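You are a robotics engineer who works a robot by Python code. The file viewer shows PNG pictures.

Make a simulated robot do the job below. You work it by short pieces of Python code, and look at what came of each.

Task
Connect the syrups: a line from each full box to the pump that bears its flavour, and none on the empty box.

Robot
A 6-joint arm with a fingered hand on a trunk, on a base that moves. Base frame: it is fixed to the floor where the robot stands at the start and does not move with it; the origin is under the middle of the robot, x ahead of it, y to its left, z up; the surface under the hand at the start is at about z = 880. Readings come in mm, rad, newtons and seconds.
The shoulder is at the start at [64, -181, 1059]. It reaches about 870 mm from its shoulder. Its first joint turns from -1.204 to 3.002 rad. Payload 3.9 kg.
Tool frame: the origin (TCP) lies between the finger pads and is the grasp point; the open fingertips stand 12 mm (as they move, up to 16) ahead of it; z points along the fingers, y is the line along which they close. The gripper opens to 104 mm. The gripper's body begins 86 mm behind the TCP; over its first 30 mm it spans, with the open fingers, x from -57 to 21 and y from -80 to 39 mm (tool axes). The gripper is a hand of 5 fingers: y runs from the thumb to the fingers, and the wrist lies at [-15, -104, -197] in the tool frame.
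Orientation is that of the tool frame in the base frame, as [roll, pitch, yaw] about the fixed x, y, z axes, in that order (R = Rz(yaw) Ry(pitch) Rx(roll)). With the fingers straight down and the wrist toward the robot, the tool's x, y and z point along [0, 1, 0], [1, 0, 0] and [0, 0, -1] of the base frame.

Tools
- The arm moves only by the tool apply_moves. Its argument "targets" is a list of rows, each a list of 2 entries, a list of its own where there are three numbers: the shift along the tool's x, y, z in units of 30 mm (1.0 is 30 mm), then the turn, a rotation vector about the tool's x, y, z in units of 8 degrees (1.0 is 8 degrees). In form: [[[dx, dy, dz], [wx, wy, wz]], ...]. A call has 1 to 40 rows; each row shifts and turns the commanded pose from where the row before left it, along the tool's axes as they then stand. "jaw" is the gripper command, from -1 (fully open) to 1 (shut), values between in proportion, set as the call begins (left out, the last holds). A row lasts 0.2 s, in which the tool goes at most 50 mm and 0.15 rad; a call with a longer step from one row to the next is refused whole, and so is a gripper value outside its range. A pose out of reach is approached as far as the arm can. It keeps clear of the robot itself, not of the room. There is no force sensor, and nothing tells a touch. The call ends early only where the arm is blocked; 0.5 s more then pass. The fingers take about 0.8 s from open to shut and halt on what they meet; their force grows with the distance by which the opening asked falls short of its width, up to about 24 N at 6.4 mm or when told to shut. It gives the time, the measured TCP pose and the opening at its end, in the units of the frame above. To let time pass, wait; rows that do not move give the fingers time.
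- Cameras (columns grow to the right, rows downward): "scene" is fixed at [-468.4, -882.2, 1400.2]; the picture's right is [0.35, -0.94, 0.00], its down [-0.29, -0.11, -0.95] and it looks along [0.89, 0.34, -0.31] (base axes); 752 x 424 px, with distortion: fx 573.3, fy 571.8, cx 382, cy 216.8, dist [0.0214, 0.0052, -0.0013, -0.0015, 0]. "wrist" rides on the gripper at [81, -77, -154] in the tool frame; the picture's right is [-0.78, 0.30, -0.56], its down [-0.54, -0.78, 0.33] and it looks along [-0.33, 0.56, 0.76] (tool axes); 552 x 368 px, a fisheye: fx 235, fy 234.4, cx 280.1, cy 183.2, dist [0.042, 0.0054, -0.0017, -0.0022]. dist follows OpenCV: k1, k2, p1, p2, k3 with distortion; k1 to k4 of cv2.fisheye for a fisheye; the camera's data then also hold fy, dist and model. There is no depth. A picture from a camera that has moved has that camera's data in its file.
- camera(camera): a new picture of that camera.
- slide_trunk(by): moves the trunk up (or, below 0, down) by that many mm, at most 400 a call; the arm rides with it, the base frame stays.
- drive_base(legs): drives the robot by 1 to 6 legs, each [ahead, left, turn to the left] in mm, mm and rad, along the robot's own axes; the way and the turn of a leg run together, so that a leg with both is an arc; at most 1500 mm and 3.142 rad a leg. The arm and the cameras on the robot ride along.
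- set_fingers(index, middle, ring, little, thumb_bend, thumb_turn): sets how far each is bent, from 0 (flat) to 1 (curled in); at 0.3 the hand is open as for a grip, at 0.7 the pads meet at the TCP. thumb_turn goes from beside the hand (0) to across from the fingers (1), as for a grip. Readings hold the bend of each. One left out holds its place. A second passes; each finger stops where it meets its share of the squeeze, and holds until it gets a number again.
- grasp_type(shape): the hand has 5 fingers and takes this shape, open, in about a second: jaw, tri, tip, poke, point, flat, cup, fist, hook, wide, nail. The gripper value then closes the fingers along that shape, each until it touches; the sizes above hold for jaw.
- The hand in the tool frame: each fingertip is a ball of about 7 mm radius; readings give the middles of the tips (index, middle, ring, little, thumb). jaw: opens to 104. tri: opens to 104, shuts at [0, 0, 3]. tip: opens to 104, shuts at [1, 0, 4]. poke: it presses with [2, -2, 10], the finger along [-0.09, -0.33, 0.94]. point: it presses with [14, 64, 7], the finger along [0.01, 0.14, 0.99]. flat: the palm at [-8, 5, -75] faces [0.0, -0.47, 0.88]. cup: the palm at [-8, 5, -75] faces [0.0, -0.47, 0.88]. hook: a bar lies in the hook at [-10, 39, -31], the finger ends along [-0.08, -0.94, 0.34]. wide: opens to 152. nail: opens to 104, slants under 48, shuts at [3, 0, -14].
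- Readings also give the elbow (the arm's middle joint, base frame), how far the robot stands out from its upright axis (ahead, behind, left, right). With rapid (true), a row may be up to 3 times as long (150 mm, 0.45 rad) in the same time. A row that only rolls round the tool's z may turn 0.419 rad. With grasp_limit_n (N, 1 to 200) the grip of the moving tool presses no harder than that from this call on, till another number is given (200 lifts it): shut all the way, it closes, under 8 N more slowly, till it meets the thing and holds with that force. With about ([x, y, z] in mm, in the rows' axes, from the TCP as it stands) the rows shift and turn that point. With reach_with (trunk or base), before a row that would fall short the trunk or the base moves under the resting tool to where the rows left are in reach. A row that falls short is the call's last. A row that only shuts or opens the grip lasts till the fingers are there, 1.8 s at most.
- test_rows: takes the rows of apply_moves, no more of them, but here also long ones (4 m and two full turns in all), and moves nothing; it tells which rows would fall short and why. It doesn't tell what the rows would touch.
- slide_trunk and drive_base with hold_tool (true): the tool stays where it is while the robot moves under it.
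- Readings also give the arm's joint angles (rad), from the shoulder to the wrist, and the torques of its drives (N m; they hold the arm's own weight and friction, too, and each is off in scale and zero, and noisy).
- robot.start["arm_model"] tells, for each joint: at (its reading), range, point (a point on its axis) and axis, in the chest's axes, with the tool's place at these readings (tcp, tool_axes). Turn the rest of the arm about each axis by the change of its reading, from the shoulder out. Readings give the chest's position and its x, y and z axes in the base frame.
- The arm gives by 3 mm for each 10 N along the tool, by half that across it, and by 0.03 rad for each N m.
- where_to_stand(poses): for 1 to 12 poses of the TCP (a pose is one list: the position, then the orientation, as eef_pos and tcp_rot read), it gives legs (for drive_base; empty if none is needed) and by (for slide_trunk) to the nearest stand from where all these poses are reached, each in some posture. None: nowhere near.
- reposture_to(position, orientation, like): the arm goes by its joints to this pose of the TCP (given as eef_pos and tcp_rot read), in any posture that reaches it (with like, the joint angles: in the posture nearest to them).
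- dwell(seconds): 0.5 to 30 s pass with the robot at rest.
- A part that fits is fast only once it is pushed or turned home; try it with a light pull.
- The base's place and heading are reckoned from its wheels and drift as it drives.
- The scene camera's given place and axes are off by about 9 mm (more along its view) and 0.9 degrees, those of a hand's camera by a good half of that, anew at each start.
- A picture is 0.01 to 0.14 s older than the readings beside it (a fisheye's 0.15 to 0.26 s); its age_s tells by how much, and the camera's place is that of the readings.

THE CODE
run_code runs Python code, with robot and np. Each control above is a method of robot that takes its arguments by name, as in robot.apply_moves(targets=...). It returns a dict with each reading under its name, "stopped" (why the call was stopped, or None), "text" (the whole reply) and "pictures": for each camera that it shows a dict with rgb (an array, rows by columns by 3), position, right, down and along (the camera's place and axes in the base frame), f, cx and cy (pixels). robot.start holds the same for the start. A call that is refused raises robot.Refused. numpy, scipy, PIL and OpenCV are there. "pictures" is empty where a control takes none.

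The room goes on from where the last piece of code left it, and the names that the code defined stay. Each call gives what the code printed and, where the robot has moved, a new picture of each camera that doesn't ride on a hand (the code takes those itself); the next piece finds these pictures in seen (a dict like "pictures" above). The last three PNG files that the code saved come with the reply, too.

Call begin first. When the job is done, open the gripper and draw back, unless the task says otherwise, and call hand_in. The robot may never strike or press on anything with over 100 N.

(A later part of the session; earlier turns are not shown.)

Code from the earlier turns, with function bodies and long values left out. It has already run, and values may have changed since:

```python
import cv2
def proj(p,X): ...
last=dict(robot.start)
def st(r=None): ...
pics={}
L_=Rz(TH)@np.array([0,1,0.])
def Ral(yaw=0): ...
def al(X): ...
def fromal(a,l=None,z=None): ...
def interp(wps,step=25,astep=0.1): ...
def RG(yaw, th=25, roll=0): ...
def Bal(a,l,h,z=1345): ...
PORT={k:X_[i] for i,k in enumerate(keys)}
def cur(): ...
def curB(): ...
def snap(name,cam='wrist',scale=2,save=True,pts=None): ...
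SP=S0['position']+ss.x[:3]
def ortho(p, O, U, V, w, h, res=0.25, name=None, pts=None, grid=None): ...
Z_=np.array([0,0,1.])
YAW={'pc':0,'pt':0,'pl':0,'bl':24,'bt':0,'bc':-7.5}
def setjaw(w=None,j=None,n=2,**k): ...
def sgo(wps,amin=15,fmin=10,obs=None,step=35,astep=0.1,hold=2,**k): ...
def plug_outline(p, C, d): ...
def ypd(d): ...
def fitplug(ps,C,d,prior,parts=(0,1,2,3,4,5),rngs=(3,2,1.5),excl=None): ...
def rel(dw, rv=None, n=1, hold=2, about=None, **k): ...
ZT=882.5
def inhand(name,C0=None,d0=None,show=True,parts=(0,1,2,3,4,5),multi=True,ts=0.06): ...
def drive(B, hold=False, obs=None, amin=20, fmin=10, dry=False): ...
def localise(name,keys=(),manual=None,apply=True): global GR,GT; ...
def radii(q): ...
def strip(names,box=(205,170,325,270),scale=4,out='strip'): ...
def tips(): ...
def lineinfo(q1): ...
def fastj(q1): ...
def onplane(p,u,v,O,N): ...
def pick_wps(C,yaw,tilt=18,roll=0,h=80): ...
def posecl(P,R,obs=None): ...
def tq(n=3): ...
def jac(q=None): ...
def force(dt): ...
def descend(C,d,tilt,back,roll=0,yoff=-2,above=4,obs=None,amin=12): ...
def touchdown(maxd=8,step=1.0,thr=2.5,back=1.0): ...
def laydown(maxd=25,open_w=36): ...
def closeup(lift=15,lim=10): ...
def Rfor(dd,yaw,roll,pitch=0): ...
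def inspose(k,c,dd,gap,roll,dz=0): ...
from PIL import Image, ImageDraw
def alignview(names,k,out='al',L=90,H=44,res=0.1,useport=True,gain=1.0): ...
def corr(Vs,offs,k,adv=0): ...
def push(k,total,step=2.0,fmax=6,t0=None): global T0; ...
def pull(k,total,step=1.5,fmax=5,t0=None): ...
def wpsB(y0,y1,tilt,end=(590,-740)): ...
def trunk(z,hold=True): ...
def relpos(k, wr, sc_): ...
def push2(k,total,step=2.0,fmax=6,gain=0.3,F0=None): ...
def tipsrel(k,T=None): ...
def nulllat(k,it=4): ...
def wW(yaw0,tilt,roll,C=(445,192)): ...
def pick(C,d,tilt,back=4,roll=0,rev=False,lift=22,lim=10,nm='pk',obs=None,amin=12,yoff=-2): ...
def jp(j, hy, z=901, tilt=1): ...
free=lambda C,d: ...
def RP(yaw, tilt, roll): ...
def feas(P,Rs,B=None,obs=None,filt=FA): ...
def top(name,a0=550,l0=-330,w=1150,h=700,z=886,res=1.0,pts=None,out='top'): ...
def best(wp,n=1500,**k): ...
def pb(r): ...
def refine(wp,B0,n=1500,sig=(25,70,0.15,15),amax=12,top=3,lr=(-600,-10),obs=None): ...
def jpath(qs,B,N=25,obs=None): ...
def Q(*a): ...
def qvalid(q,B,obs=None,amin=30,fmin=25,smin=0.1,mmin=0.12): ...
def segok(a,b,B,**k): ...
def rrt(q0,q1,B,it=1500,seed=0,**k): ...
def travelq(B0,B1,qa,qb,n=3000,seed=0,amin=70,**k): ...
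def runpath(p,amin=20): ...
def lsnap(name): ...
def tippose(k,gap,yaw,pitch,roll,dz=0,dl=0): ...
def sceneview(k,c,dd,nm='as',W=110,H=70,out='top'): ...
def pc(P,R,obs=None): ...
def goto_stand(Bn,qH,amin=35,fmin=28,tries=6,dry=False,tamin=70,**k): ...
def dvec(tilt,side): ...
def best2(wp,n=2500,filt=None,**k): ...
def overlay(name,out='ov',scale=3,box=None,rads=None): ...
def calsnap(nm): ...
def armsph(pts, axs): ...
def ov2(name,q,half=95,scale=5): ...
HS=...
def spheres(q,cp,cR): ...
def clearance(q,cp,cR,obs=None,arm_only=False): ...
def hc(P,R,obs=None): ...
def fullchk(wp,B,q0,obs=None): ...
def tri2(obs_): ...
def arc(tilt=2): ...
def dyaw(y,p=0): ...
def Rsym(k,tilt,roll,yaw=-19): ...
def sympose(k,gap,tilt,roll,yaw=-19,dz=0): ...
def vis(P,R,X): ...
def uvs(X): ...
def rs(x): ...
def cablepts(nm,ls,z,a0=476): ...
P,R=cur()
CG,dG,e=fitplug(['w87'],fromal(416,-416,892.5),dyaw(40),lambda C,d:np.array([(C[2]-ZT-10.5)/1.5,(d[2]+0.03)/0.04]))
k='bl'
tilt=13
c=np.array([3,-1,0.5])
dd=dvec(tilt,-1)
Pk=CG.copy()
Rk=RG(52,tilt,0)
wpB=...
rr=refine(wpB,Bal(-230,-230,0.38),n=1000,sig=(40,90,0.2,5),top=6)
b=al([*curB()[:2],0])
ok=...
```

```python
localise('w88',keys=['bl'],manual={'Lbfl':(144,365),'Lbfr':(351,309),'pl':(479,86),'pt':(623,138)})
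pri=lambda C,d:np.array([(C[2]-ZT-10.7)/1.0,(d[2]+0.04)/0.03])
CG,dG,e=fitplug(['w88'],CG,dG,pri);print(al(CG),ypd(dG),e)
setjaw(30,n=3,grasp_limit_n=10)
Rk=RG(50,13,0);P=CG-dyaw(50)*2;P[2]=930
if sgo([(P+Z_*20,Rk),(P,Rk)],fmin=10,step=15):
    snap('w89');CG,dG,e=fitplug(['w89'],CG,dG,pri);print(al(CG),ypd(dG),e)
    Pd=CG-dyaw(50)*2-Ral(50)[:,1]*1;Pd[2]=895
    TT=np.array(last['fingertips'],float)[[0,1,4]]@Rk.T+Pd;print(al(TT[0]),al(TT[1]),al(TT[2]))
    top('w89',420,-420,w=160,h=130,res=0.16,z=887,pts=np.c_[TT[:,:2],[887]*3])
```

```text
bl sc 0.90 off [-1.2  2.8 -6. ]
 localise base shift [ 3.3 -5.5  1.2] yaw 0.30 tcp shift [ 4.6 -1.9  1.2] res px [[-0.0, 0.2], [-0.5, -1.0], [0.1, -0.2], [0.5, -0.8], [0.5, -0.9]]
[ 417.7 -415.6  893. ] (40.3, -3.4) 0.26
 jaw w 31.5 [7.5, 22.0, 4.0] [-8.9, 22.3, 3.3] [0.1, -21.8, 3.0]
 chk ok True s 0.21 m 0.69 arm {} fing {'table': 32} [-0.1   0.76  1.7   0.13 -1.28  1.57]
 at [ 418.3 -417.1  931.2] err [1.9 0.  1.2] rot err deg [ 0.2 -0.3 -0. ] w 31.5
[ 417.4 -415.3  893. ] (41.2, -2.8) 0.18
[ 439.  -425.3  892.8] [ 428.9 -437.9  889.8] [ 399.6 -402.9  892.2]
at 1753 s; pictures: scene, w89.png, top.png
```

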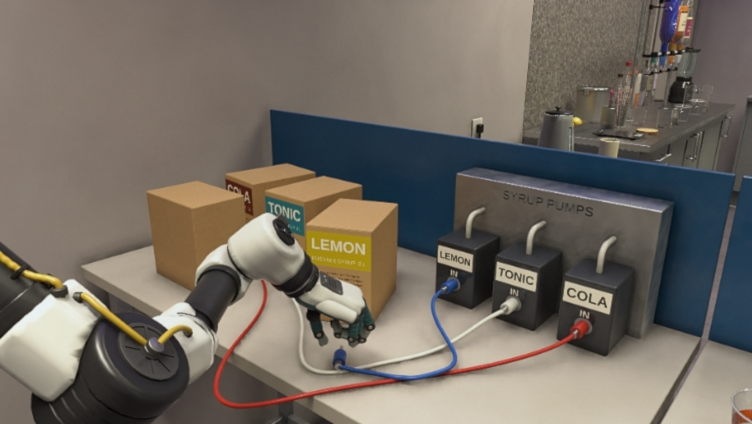

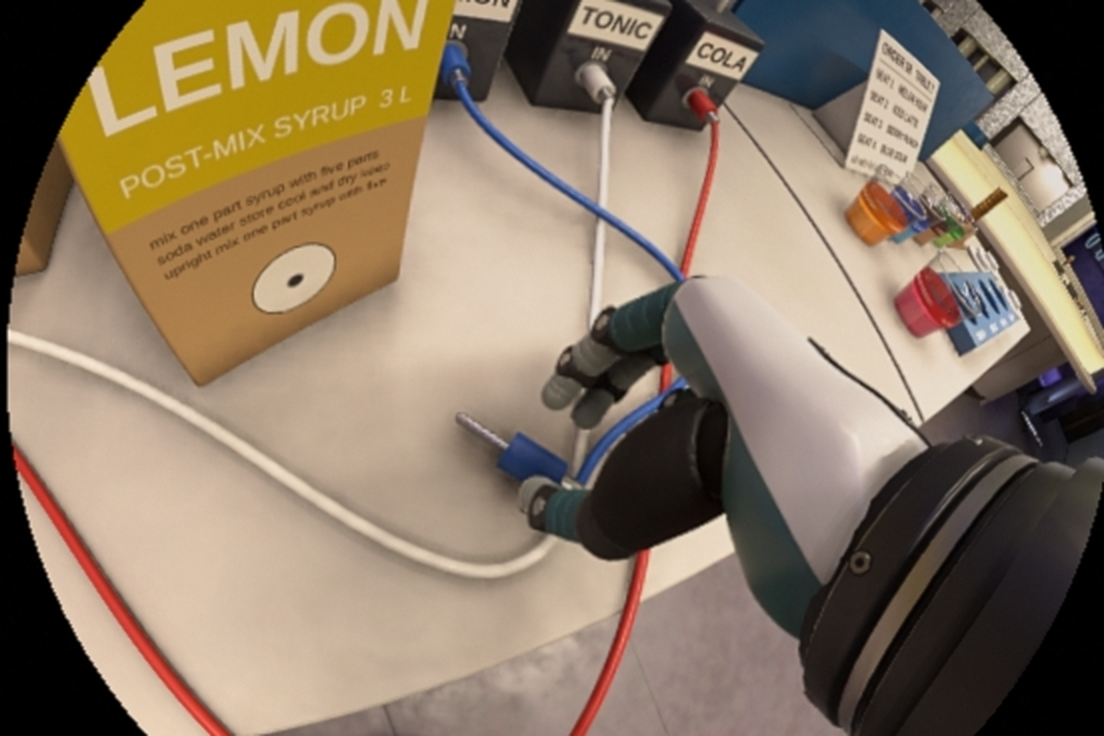

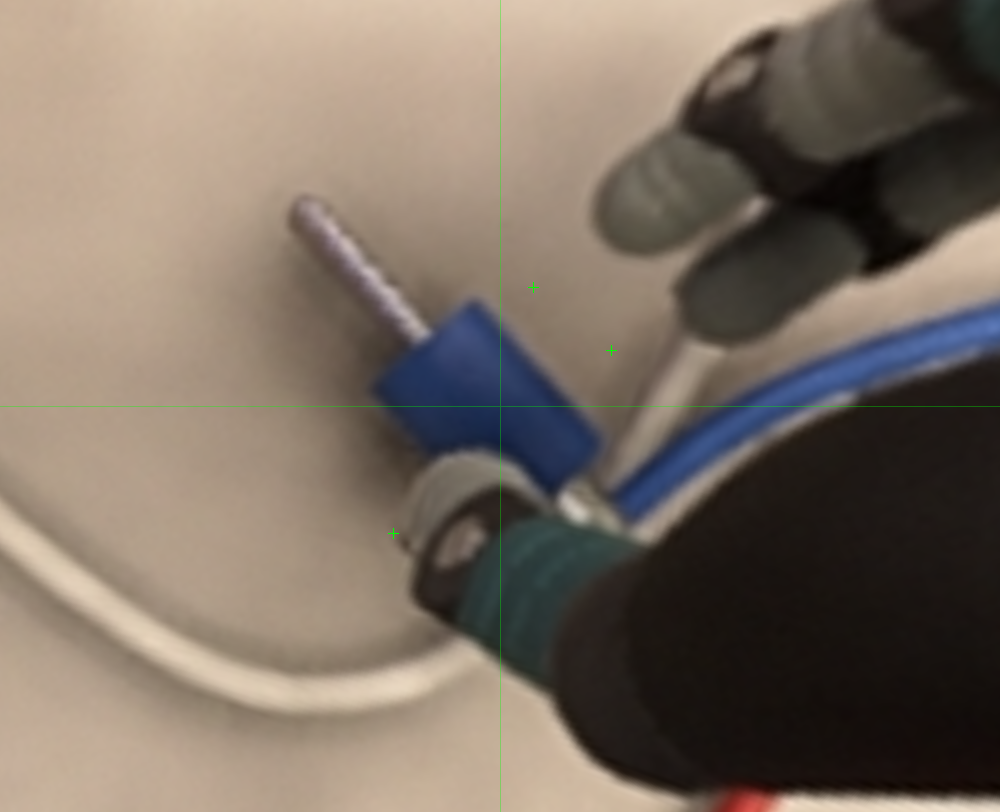

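```python
ok=descend(CG,dyaw(48),12,2.5,roll=0,yoff=-0.5,above=4,amin=12)
if ok:
    snap('w90',save=False);C1,d1,e=fitplug(['w90'],CG,dG,pri);print(al(C1),ypd(d1),e,al(C1-cur()[0]))
    touchdown(maxd=8,thr=2.3,back=0.3)
    closeup(25,10);snap('w91');tips()
    c,dd=inhand('w91',C0=np.array([3,-1,1.5]),d0=dvec(13,0));tipT=c+dd*45
```

```text
chk ok True s 0.30 m 0.68 arm {'table': 45} fing {'table': 1, 'apron': 35} [-0.05  0.67  1.6   0.04 -1.25  1.54]
 at [ 414.8 -417.9  897. ] err [-1.3 -0.4 -1.6] rot err deg [0.2 0.2 0.1] w 31.5
[ 418.1 -415.6  893.2] (40.3, -4.2) 0.33 [ 3.2  2.2 -3.8]
  down 1.0 F [ 0.4 -0.2 -0.1] z 896.0
  down 2.0 F [ 0.  -0.2  0. ] z 894.4
  down 3.0 F [ 0.  -0.2  0.1] z 893.9
  down 4.0 F [-0.3 -0.8  3. ] z 893.8
 jaw w 20.6 [8.5, 17.9, 4.1] [-9.4, 16.4, 3.4] [-0.1, -15.7, 1.8]
 jaw w 18.5 [9.1, 16.3, 4.0] [-9.4, 15.3, 3.3] [-0.6, -14.7, 1.3]
 w 18.5 [9.1, 16.3, 4.0] [-9.4, 15.3, 3.3] [-0.2, -15.4, 2.9]
 in hand C [ 0.1 -2.   4. ] tilt 15.7 side 3.3 tip [43.3  0.6 16.2] e 0.31 | world tip [ 447.2 -383.4  912.7] (44.8, -3.8)
at 1765 s; pictures: scene, w91.png, fit.png
```

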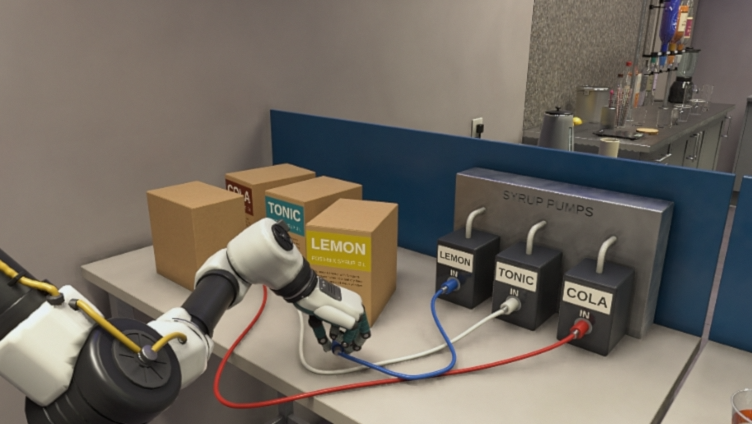

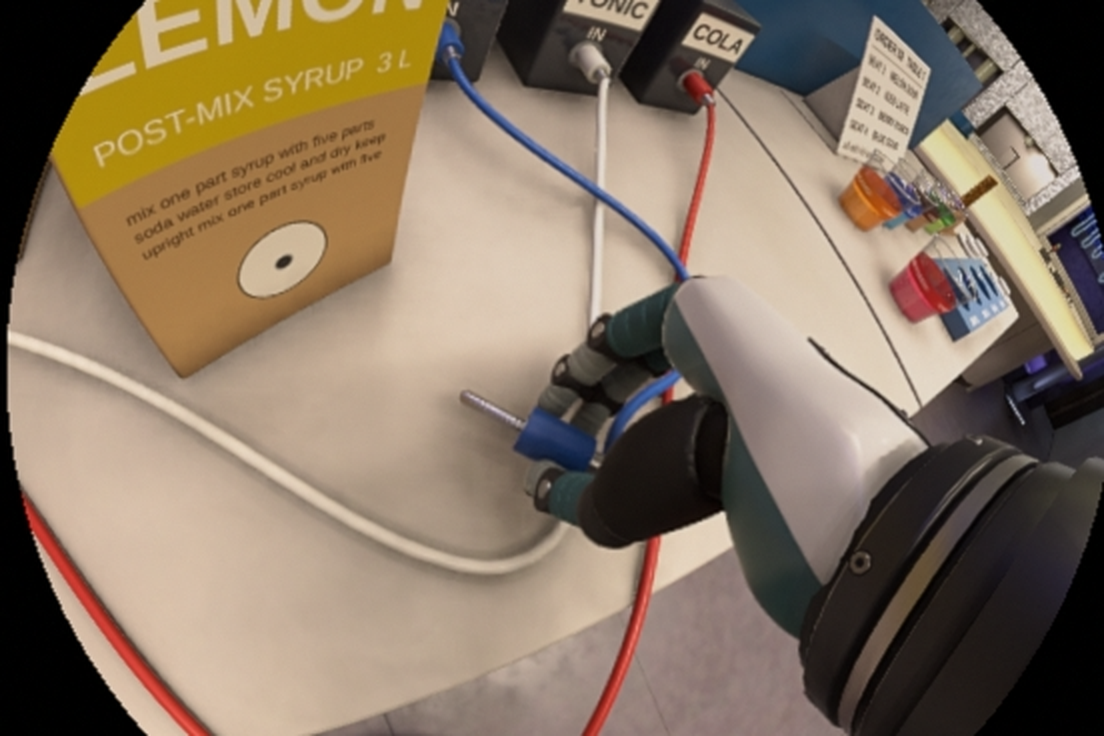

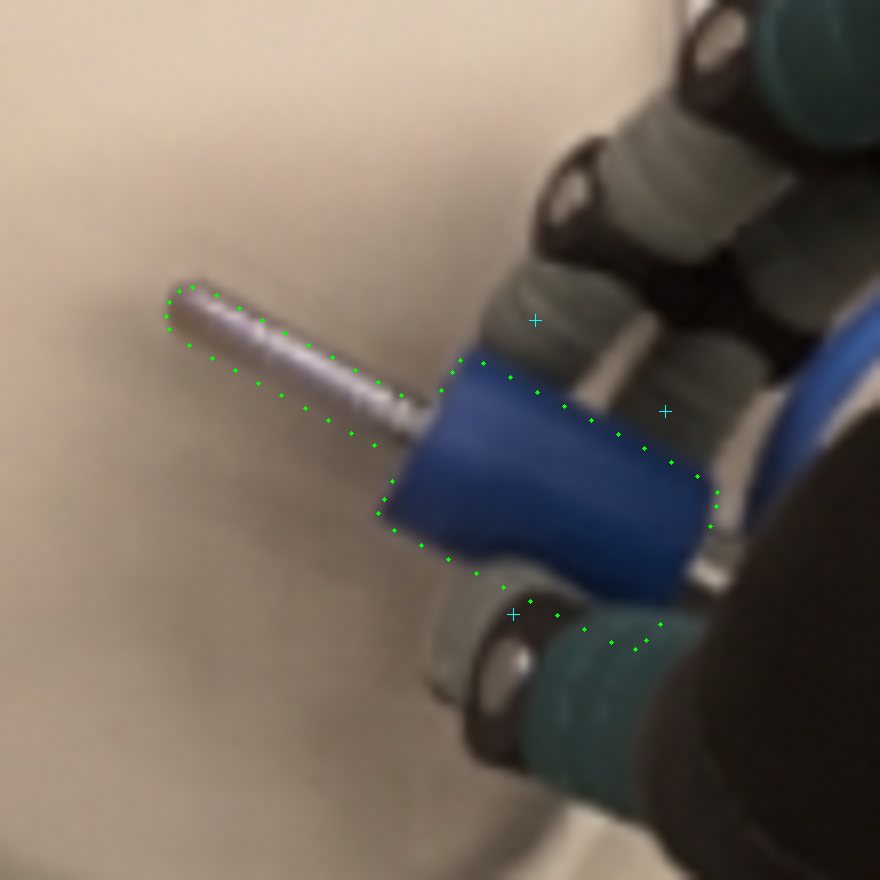

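```python
c=np.array([2,-1.8,1.5]);dd=dvec(15,2.5);tipT=c+dd*45
for y in (0,-10,-20,-30):
    P,R=tippose(k,50,y,0,18);print(y,int(hc(P,R)[0]),int(vis(P,R,R@tipT+P)),int(vis(P,R,R@(c+dd*33)+P)))
if sgo([(fromal(418,-400,930),RG(42,13,8)),tippose(k,50,-15,0,18)],fmin=10,step=15):
    snap('as','scene',save=False);sceneview(k,c,dd);snap('w92');tips()
    im=pics['w92']['rgb'][185:245,215:305];Image.fromarray(im).resize((90*12,60*12),Image.BICUBIC).save('cmp.png')
```

```text
0 52 -5 -9
-10 49 -4 -7
-20 46 -3 -1
-30 43 0 -6
 chk ok True s 0.31 m 0.33 arm {'lemon': 51} fing {'table': 22} [ 0.25  0.51  1.52  0.1  -1.68  2.02]
 at [ 421.3 -351.5  925.6] err [-1.8 -1.2 -2. ] rot err deg [-0.3 -0.   0.2] w 18.9
tip [-47.5 -21.4  -2. ]
U [ 0.71 -0.7   0.  ] V [-0.32 -0.33 -0.89]
 w 18.9 [9.1, 16.3, 4.0] [-9.4, 15.3, 3.3] [0.1, -14.7, 2.3]
at 1767 s; pictures: scene, top.png, w92.png, cmp.png
```

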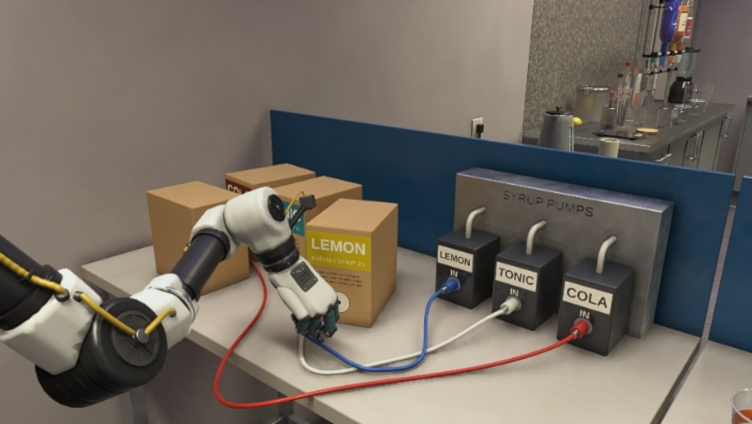

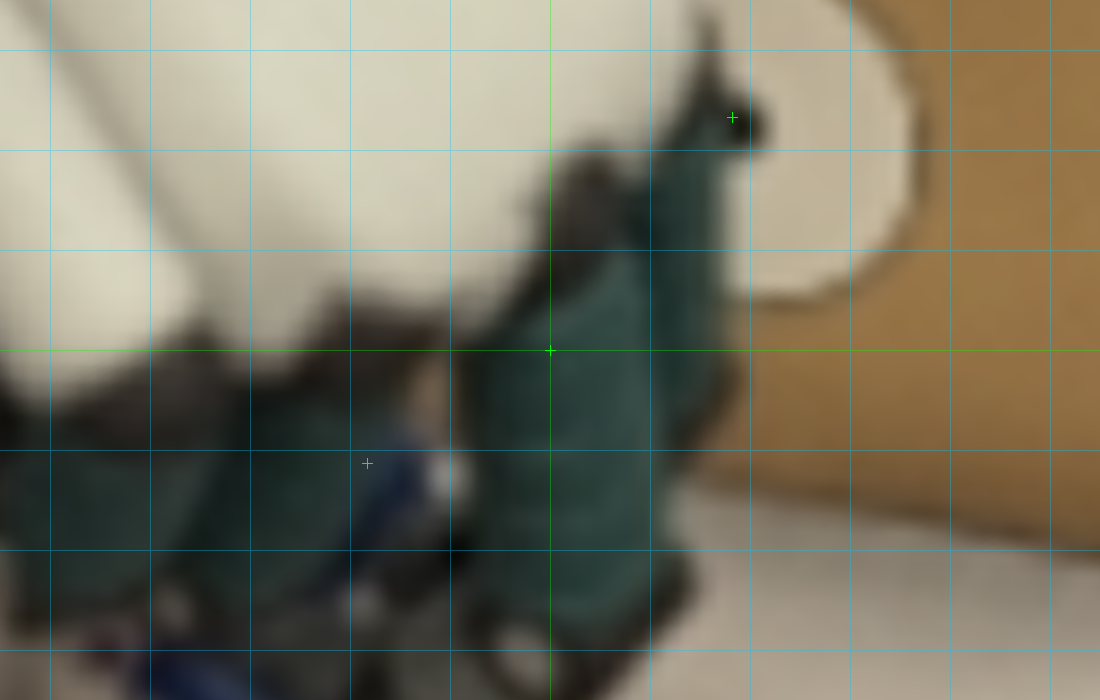

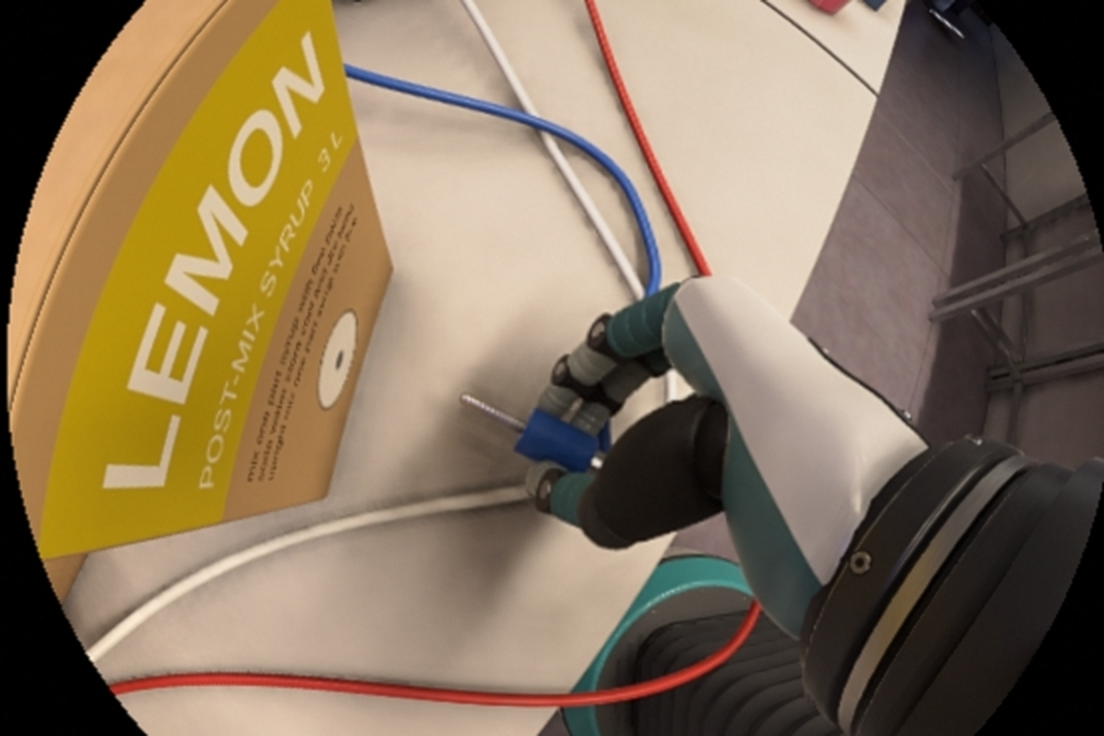

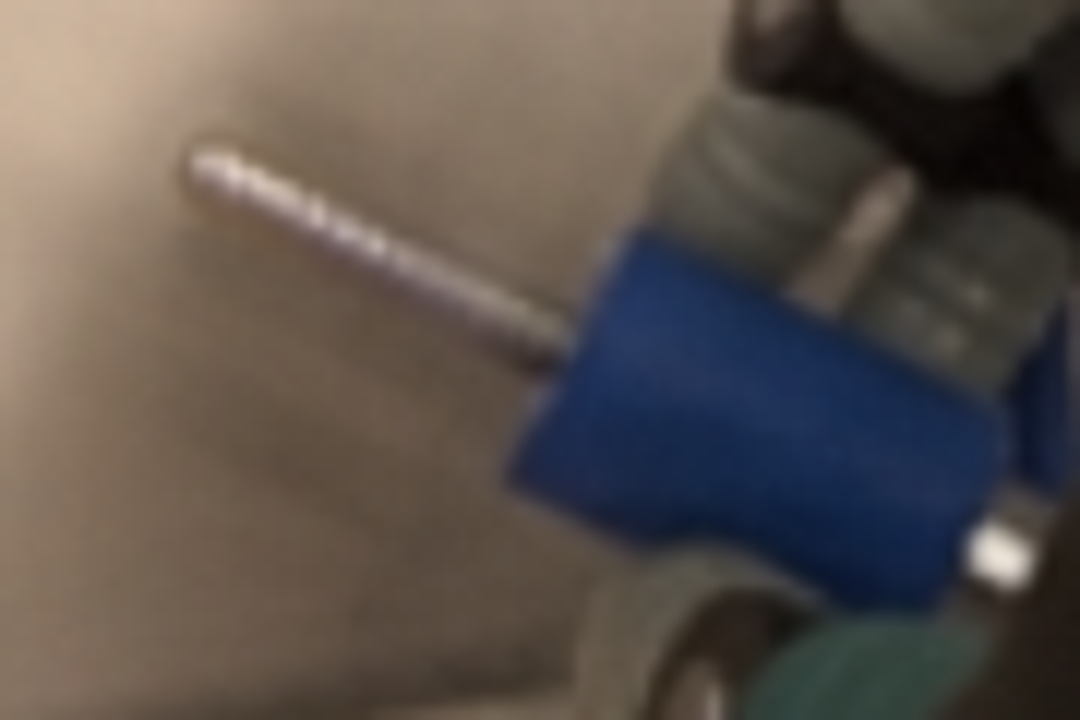

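```python
print(HS.round(0).tolist())
def caps():
    T=np.array(last['fingertips'],float);o=[]
    for pts,r_ in (([[10,25,-70],[10,45,-36],[9,32,-10],T[0]],9.5),([[-10,28,-70],[-10,46,-36],[-9,32,-10],T[1]],9.5),([[-29,26,-70],[-29,42,-42],[-27,15,-32],T[2]],9.5),([[-46,22,-74],[-45,36,-50],[-40,12,-40],T[3]],9),([[0,-42,-75],[0,-42,-35],[0,-28,-10],T[4]],11)):
        pts=np.array(pts,float)
        for a,b in zip(pts[:-1],pts[1:]):
            for t in np.linspace(0,1,6):o.append(np.r_[a+(b-a)*t,r_])
    return np.array(o)
def vis(P,R,X):
    S=np.vstack([HS,caps()]);W=S[:,:3]@R.T+P;v=(SP-X)/np.linalg.norm(SP-X);t=np.clip((W-X)@v,0,None)
    return (np.linalg.norm(W-X-t[:,None]*v,axis=1)-S[:,3]).min()
P,R=cur();print(vis(P,R,R@tipT+P))
for y in (-40,-30,-20,0,20,35,50):
    print(y,[(roll_,int(hc(*tippose(k,60,y,0,roll_))[0]),int(vis(*tippose(k,60,y,0,roll_),PORT[k]-Ral(24)[:,0]*60))) for roll_ in (-10,0,10,20)])
```

```text
[[-15.0, -104.0, -197.0, 45.0], [-15.0, -72.0, -157.0, 42.0], [-15.0, -52.0, -130.0, 38.0], [-40.0, -28.0, -110.0, 18.0], [-40.0, -2.0, -95.0, 18.0], [-15.0, -28.0, -110.0, 18.0], [-15.0, -2.0, -95.0, 18.0], [6.0, -28.0, -110.0, 18.0], [6.0, -2.0, -95.0, 18.0], [10.0, 30.0, -76.0, 13.0], [-10.0, 32.0, -76.0, 13.0], [-29.0, 24.0, -77.0, 13.0], [-46.0, 12.0, -80.0, 13.0], [10.0, 52.0, -34.0, 9.0], [-10.0, 53.0, -34.0, 9.0], [-29.0, 22.0, -34.0, 10.0], [-45.0, 14.0, -42.0, 11.0], [-38.0, -10.0, -52.0, 14.0], [5.0, -42.0, -85.0, 20.0], [3.0, -44.0, -55.0, 14.0], [82.0, -77.0, -153.0, 23.0], [52.0, -77.0, -155.0, 19.0]]
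-7.839148128619164
-40 [(-10, 8, 11), (0, 12, 4), (10, 32, 6), (20, 51, 7)]
-30 [(-10, 21, 2), (0, 21, -7), (10, 38, -3), (20, 54, -3)]
-20 [(-10, 35, -6), (0, 33, -5), (10, 44, -3), (20, 56, -4)]
0 [(-10, 64, -7), (0, 56, -9), (10, 58, -5), (20, 61, -5)]
20 [(-10, 78, -5), (0, 75, -8), (10, 72, -5), (20, 65, -3)]
35 [(-10, 62, 0), (0, 58, 4), (10, 55, 4), (20, 54, -1)]
50 [(-10, 45, 1), (0, 40, -3), (10, 36, -9), (20, 34, -5)]
at 1767 s; pictures: none, as the robot has not moved
```

```python
c=np.array([2,-1.8,1.5]);dd=dvec(19,3);tipT=c+dd*45
if sgo([tippose(k,55,10,0,12),tippose(k,55,38,0,4)],fmin=10,step=15):
    snap('as','scene',save=False);sceneview(k,c,dd);snap('w93');tips()
    ims=[pics[n_]['rgb'][165:265,205:325] for n_ in ('w91','w92','w93')]
    Image.fromarray(np.hstack(ims)).resize((360*4,400),Image.BICUBIC).save('cmp.png')
```

```text
chk ok True s 0.31 m 0.33 arm {'lemon': 49} fing {'table': 23} [-0.04  0.8   1.6   0.38 -1.04  1.31]
 at [ 443.5 -385.3  929.3] err [-0.9  0.3  1.4] rot err deg [ 0.1  0.  -0.5] w 18.9
tip [-50.8 -22.2   1.5]
U [ 0.72 -0.7   0.  ] V [-0.32 -0.33 -0.89]
 w 18.9 [9.1, 16.3, 4.0] [-9.4, 15.3, 3.3] [0.1, -14.7, 2.3]
at 1770 s; pictures: scene, top.png, w93.png, cmp.png
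```

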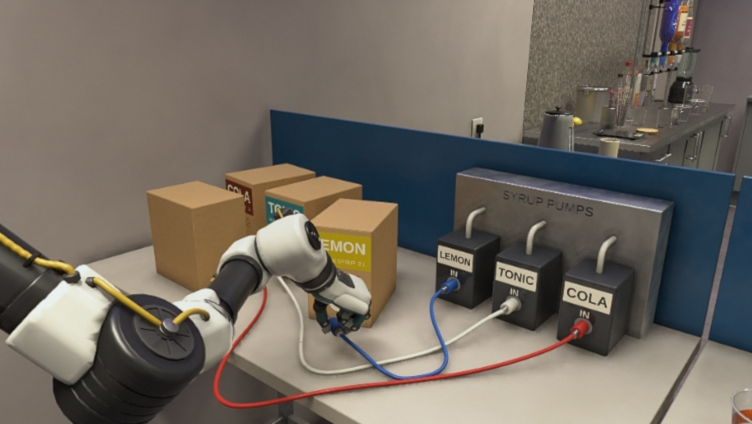

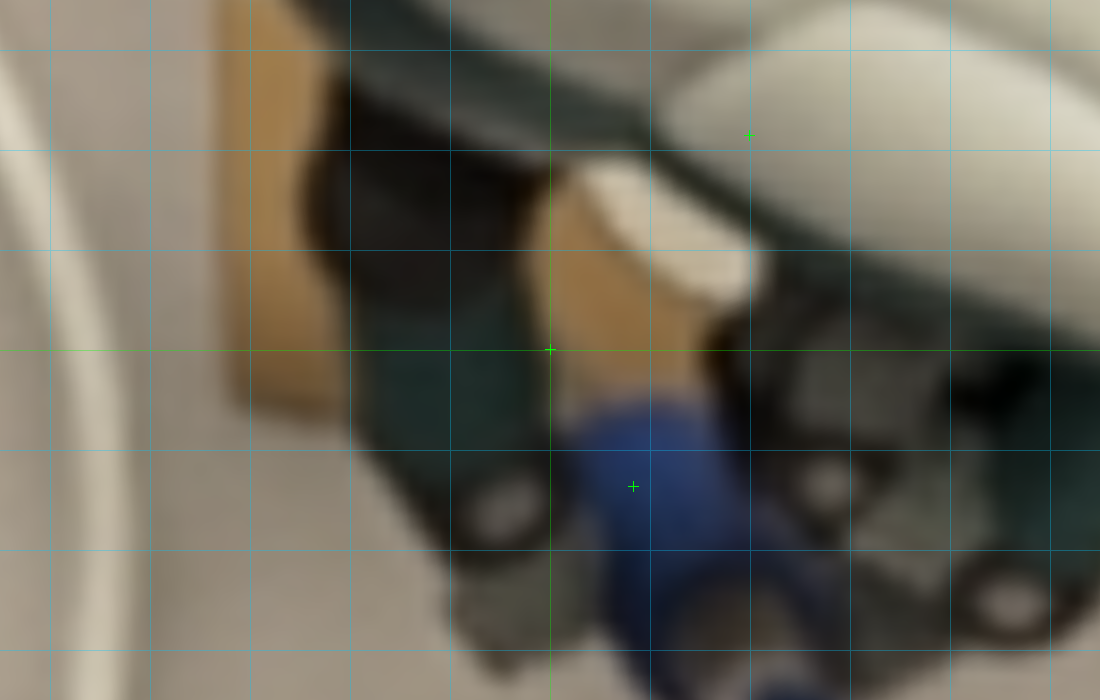

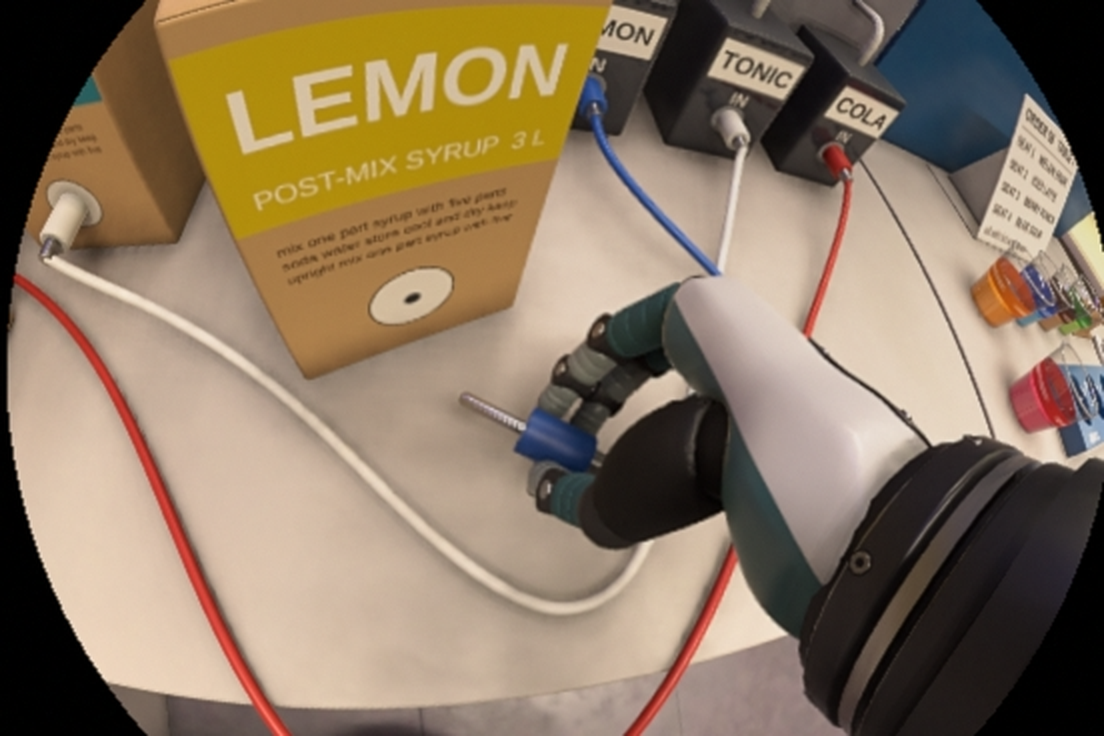

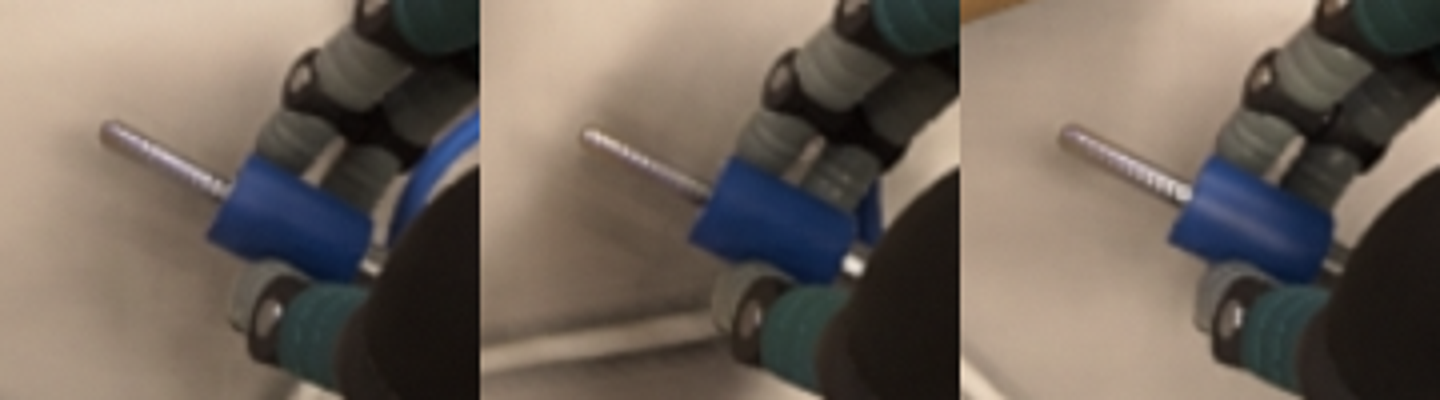

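```python
if sgo([tippose(k,55,27,0,2)],fmin=10,step=15):
    ims=[]
    for i in range(4):ims.append(snap('as','scene',save=False)['rgb'].astype(float))
    pics['as']['rgb']=np.mean(ims,0).astype(np.uint8)
    sceneview(k,c,dd,W=80,H=70);snap('w94',save=False);tips()
    im=pics['w94']['rgb'][185:245,215:305];Image.fromarray(im).resize((90*12,60*12),Image.BICUBIC).save('cmp.png')
```

```text
chk ok True s 0.31 m 0.84 arm {'lemon': 53} fing {'table': 29} [-0.02  0.71  1.64  0.16 -1.17  1.5 ]
 at [ 437.2 -380.8  928.7] err [0.6 0.1 0.7] rot err deg [-0.4 -0.2  0.3] w 18.9
tip [-49.8 -22.1   0.6]
U [ 0.72 -0.7   0.  ] V [-0.32 -0.33 -0.89]
 w 18.9 [9.1, 16.3, 4.0] [-9.4, 15.3, 3.3] [0.1, -14.7, 2.3]
at 1771 s; pictures: scene, top.png, cmp.png
```

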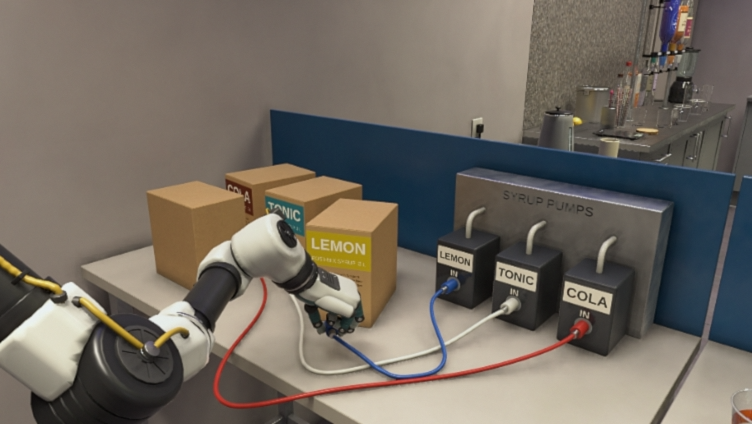

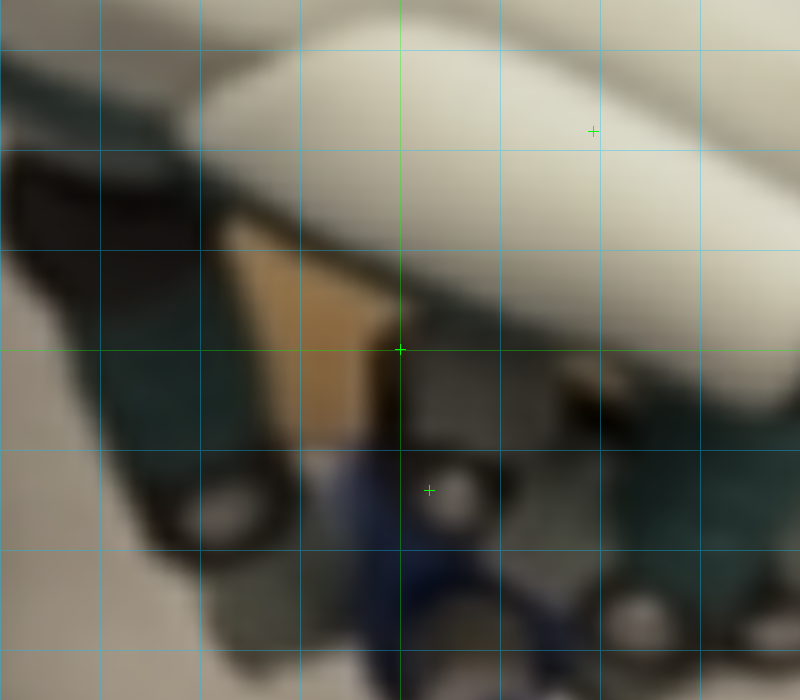

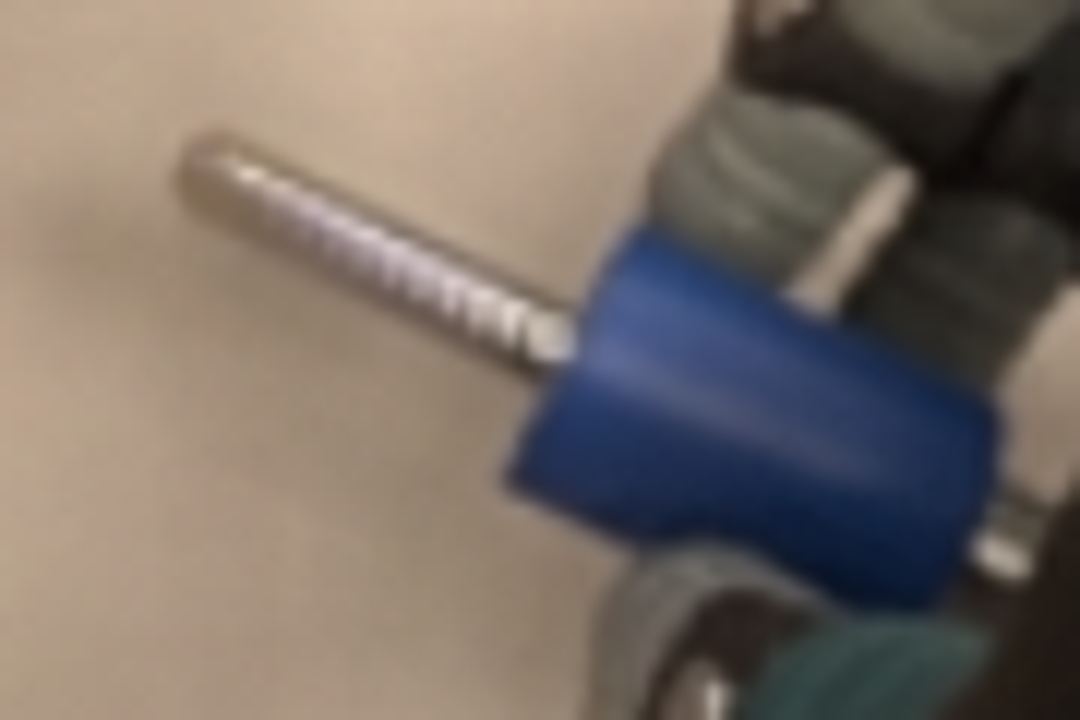

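```python
if sgo([tippose(k,55,33,0,3,dz=6)],fmin=10,step=15):
    ims=[]
    for i in range(4):ims.append(snap('as','scene',save=False)['rgb'].astype(float))
    pics['as']['rgb']=np.mean(ims,0).astype(np.uint8)
    U,V=sceneview(k,c,dd,W=80,H=70);snap('w95',save=False);tips()
    P,R=cur();tw=R@tipT+P
    im=ortho(pics['as'],tw,U,V,50,60,0.07).astype(float);im=np.clip(im*1.7,0,255).astype(np.uint8)
    X,_,_=plug_outline(pics['as'],R@c+P,R@dd);o=pics['as']['position'];los=np.cross(U,V)
    for x in X:
        y=o+(x-o)*((tw-o)@los)/((x-o)@los);cv2.circle(im,(int(((y-tw)@U+25)/0.07),int(((y-tw)@V+30)/0.07)),2,(0,255,0),-1)
    Image.fromarray(im).save('cmp.png')
```

```text
chk ok True s 0.31 m 0.84 arm {'lemon': 57} fing {'table': 30} [-0.05  0.78  1.64  0.28 -1.1   1.42]
 at [ 441.3 -384.7  933.5] err [ 0.5 -1.1 -0.4] rot err deg [ 0.3 -0.  -0.2] w 18.9
tip [-49.6 -23.5   5.8]
U [ 0.71 -0.7   0.  ] V [-0.32 -0.33 -0.89]
 w 18.9 [9.1, 16.3, 4.0] [-9.4, 15.3, 3.3] [0.1, -14.7, 2.3]
at 1772 s; pictures: scene, top.png, cmp.png
```

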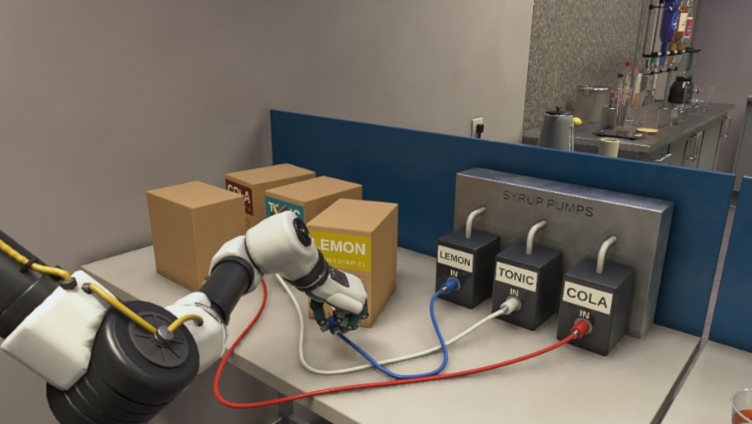

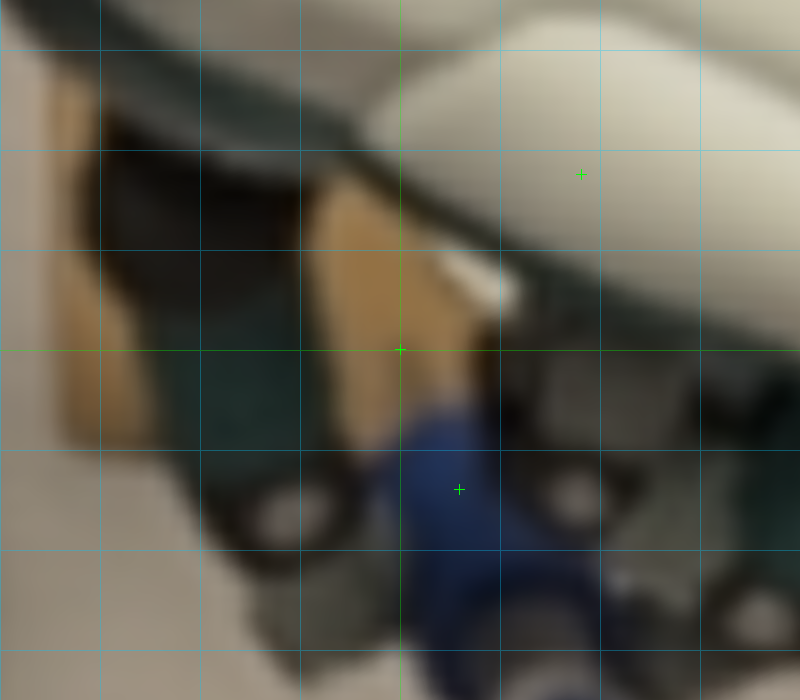

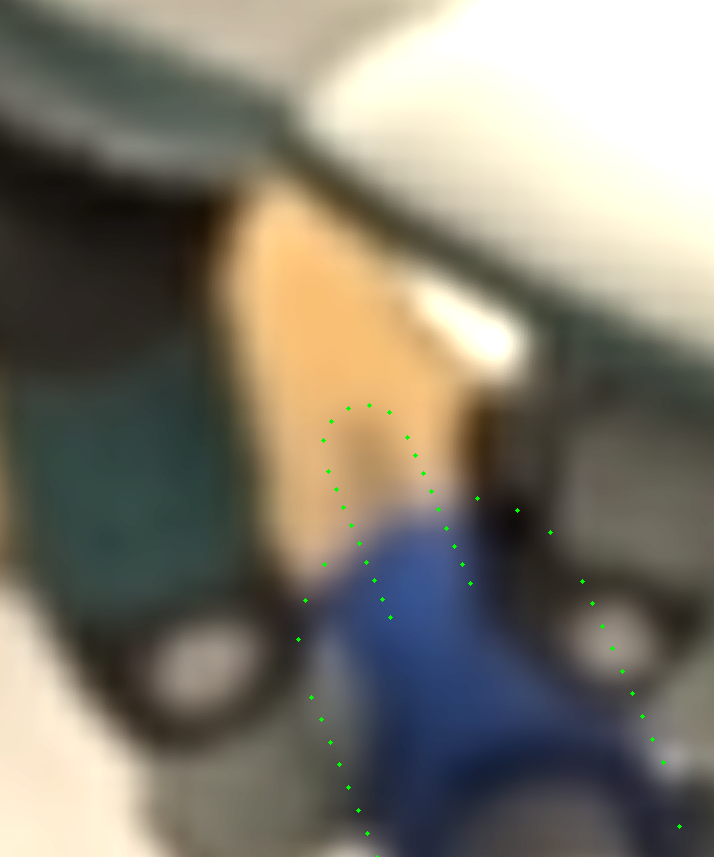

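```python
roll=16
print([int(hc(*tippose(k,g,0,0,roll))[0]) for g in (36,20,8,-8,-18)])
if sgo([tippose(k,48,14,0,10,dz=3),tippose(k,30,0,0,roll)],fmin=10,step=15):
    snap('w96');alignview(['w96'],k)
    p=pics['w96'];P,R=p['tcp'];print('pred tip px',proj(p,R@tipT+P),'tip',Ral(24).T@(R@tipT+P-PORT[k]))
    localise('w96',keys=['bl'],apply=False)
    ims=[pics[n_]['rgb'][165:265,205:325] for n_ in ('w94','w95','w96')]
    Image.fromarray(np.hstack(ims)).resize((360*4,400),Image.BICUBIC).save('cmp.png');tips()
```

```text
[52, 39, 32, 24, 20]
 chk ok True s 0.32 m 0.52 arm {'lemon': 49} fing {'table': 25} [ 0.22  0.57  1.51  0.15 -1.49  1.81]
 at [ 445.6 -352.7  927.6] err [0.3 1.2 0.1] rot err deg [-0.2  0.   0.3] w 18.9
w96 V(down) [ 0.4  -0.9   0.17] hole [ 0.4 -0.9  1.2] 0.91
pred tip px [[228.3 198.2]] tip [-29.3   1.2   0. ]
   bl sc 0.91 off [ 0.4 -0.9  1.2]
 localise base shift [-0.9  0.7 -0. ] yaw 0.02 tcp shift [-0.8  0.9 -0. ] res px [[0.0, 0.0]]
 w 18.9 [9.1, 16.3, 4.0] [-9.4, 15.3, 3.3] [0.1, -14.7, 2.3]
at 1774 s; pictures: scene, w96.png, al.png, cmp.png
```

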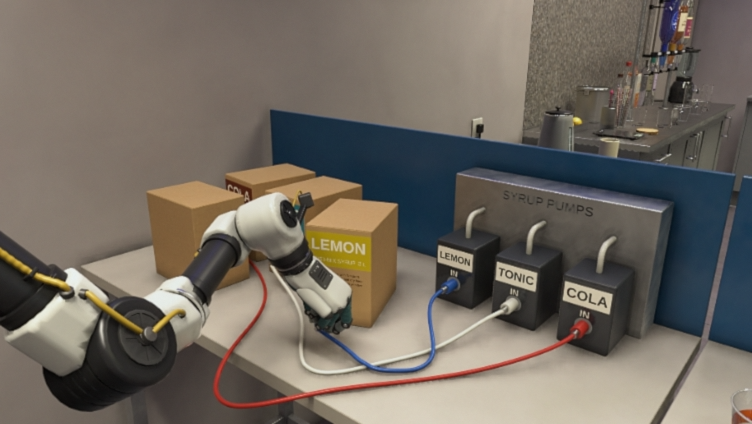

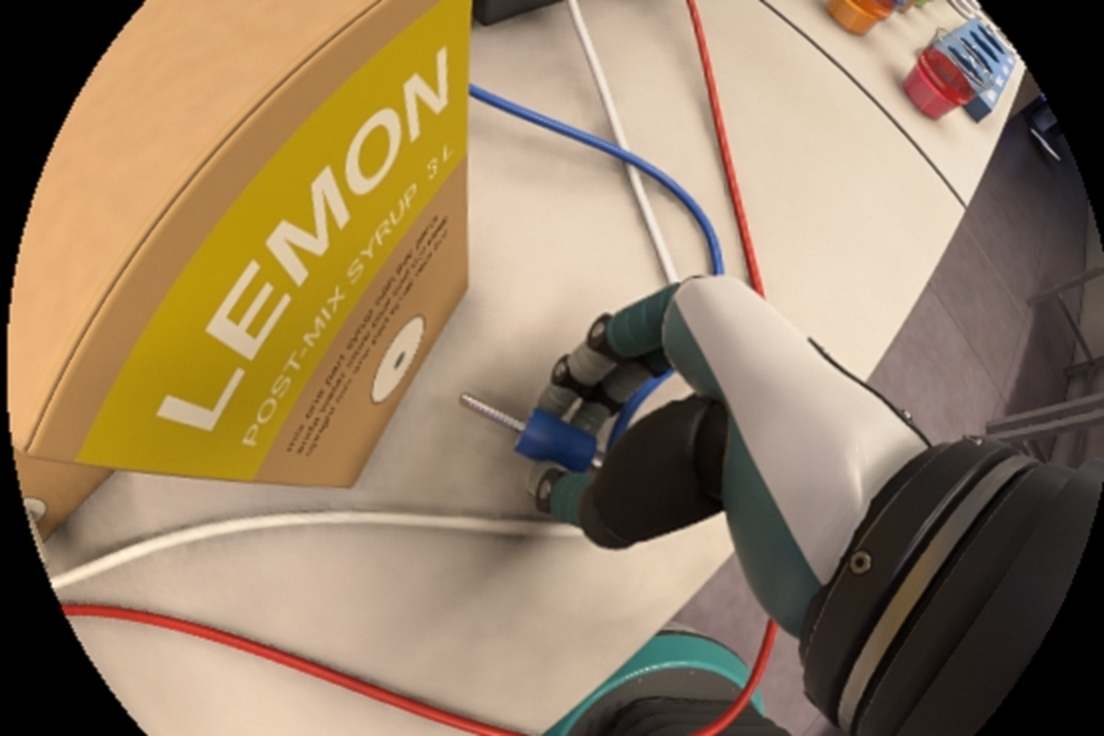

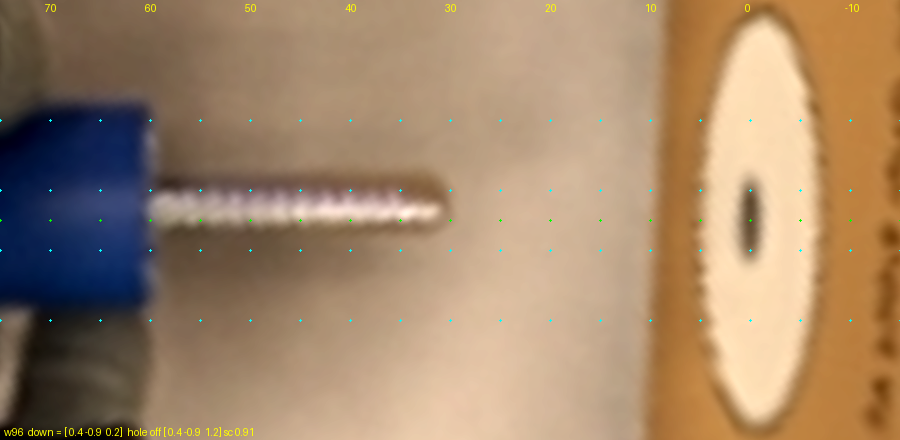

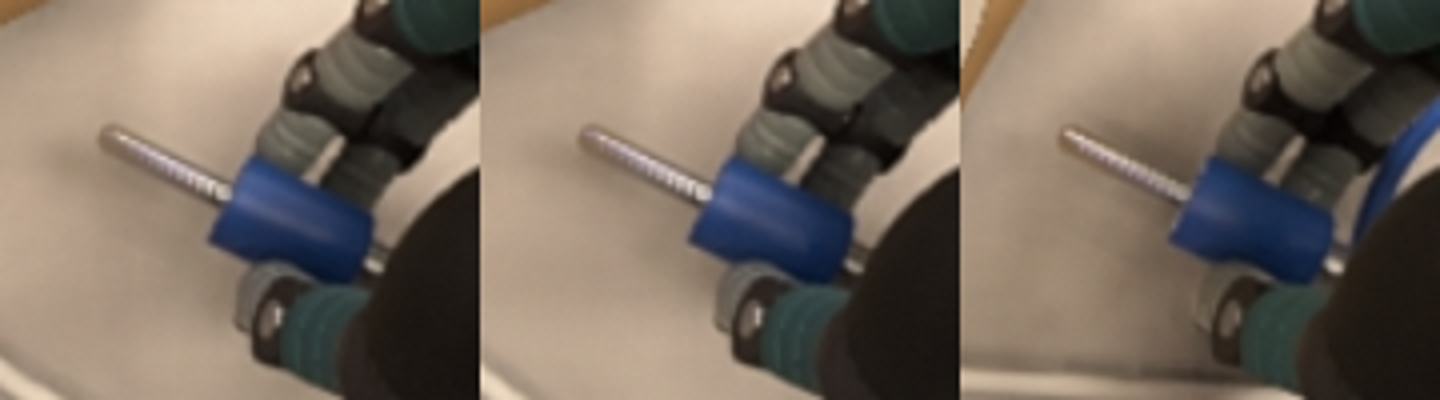

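```python
n=Ral(YAW[k]);rel(n[:,0]*22-n[:,1]*1.7,n=3)
snap('w97',save=False);alignview(['w97'],k,useport=False,L=60)
push(k,22,fmax=5)
snap('w98');tips();print(tipsrel(k))
```

```text
w97 V(down) [ 0.4  -0.9   0.16] hole [0. 0. 0.] 1
  push 2.0 F(axial,left,up) [-0.   0.1 -0.1] tcp-port [-53.3  -3.5  -0.7] w 18.9
  push 4.0 F(axial,left,up) [ 0.3 -0.6 -1. ] tcp-port [-52.2  -3.4   0.1] w 18.9
  push 6.0 F(axial,left,up) [ 0.5 -0.7 -1. ] tcp-port [-49.   -2.3   0. ] w 18.9
  push 8.0 F(axial,left,up) [ 0.4 -0.4 -0.8] tcp-port [-46.5  -3.4   0.9] w 18.9
  push 10.0 F(axial,left,up) [ 0.2 -0.4 -0.6] tcp-port [-46.   -3.    0.6] w 18.9
  push 12.0 F(axial,left,up) [ 0.7 -0.9 -1.4] tcp-port [-43.1  -3.8  -0.9] w 19.8
  push 14.0 F(axial,left,up) [ 0.2 -0.2 -0.7] tcp-port [-40.9  -1.8  -0.4] w 19.8
  push 16.0 F(axial,left,up) [ 0.6 -1.  -1. ] tcp-port [-39.6  -1.8  -0.4] w 16.5
  push 18.0 F(axial,left,up) [ 0.4 -2.  -2. ] tcp-port [-38.1  -4.1  -0.4] w 16.5
  push 20.0 F(axial,left,up) [-0.2 -2.4 -2.7] tcp-port [-35.7  -2.9   0.7] w 18.3
  push 22.0 F(axial,left,up) [-1.4 -3.  -3.2] tcp-port [-34.3  -3.6   0.4] w 18.4
 w 18.4 [8.6, 15.9, 4.1] [-9.4, 15.3, 3.3] [0.7, -15.3, 2.6]
[[-24.  -18.1  -4.8]
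 [-41.3 -17.1  -9.7]
 [-33.6  11.8   2.4]]
at 1786 s; pictures: scene, al.png, w98.png
```

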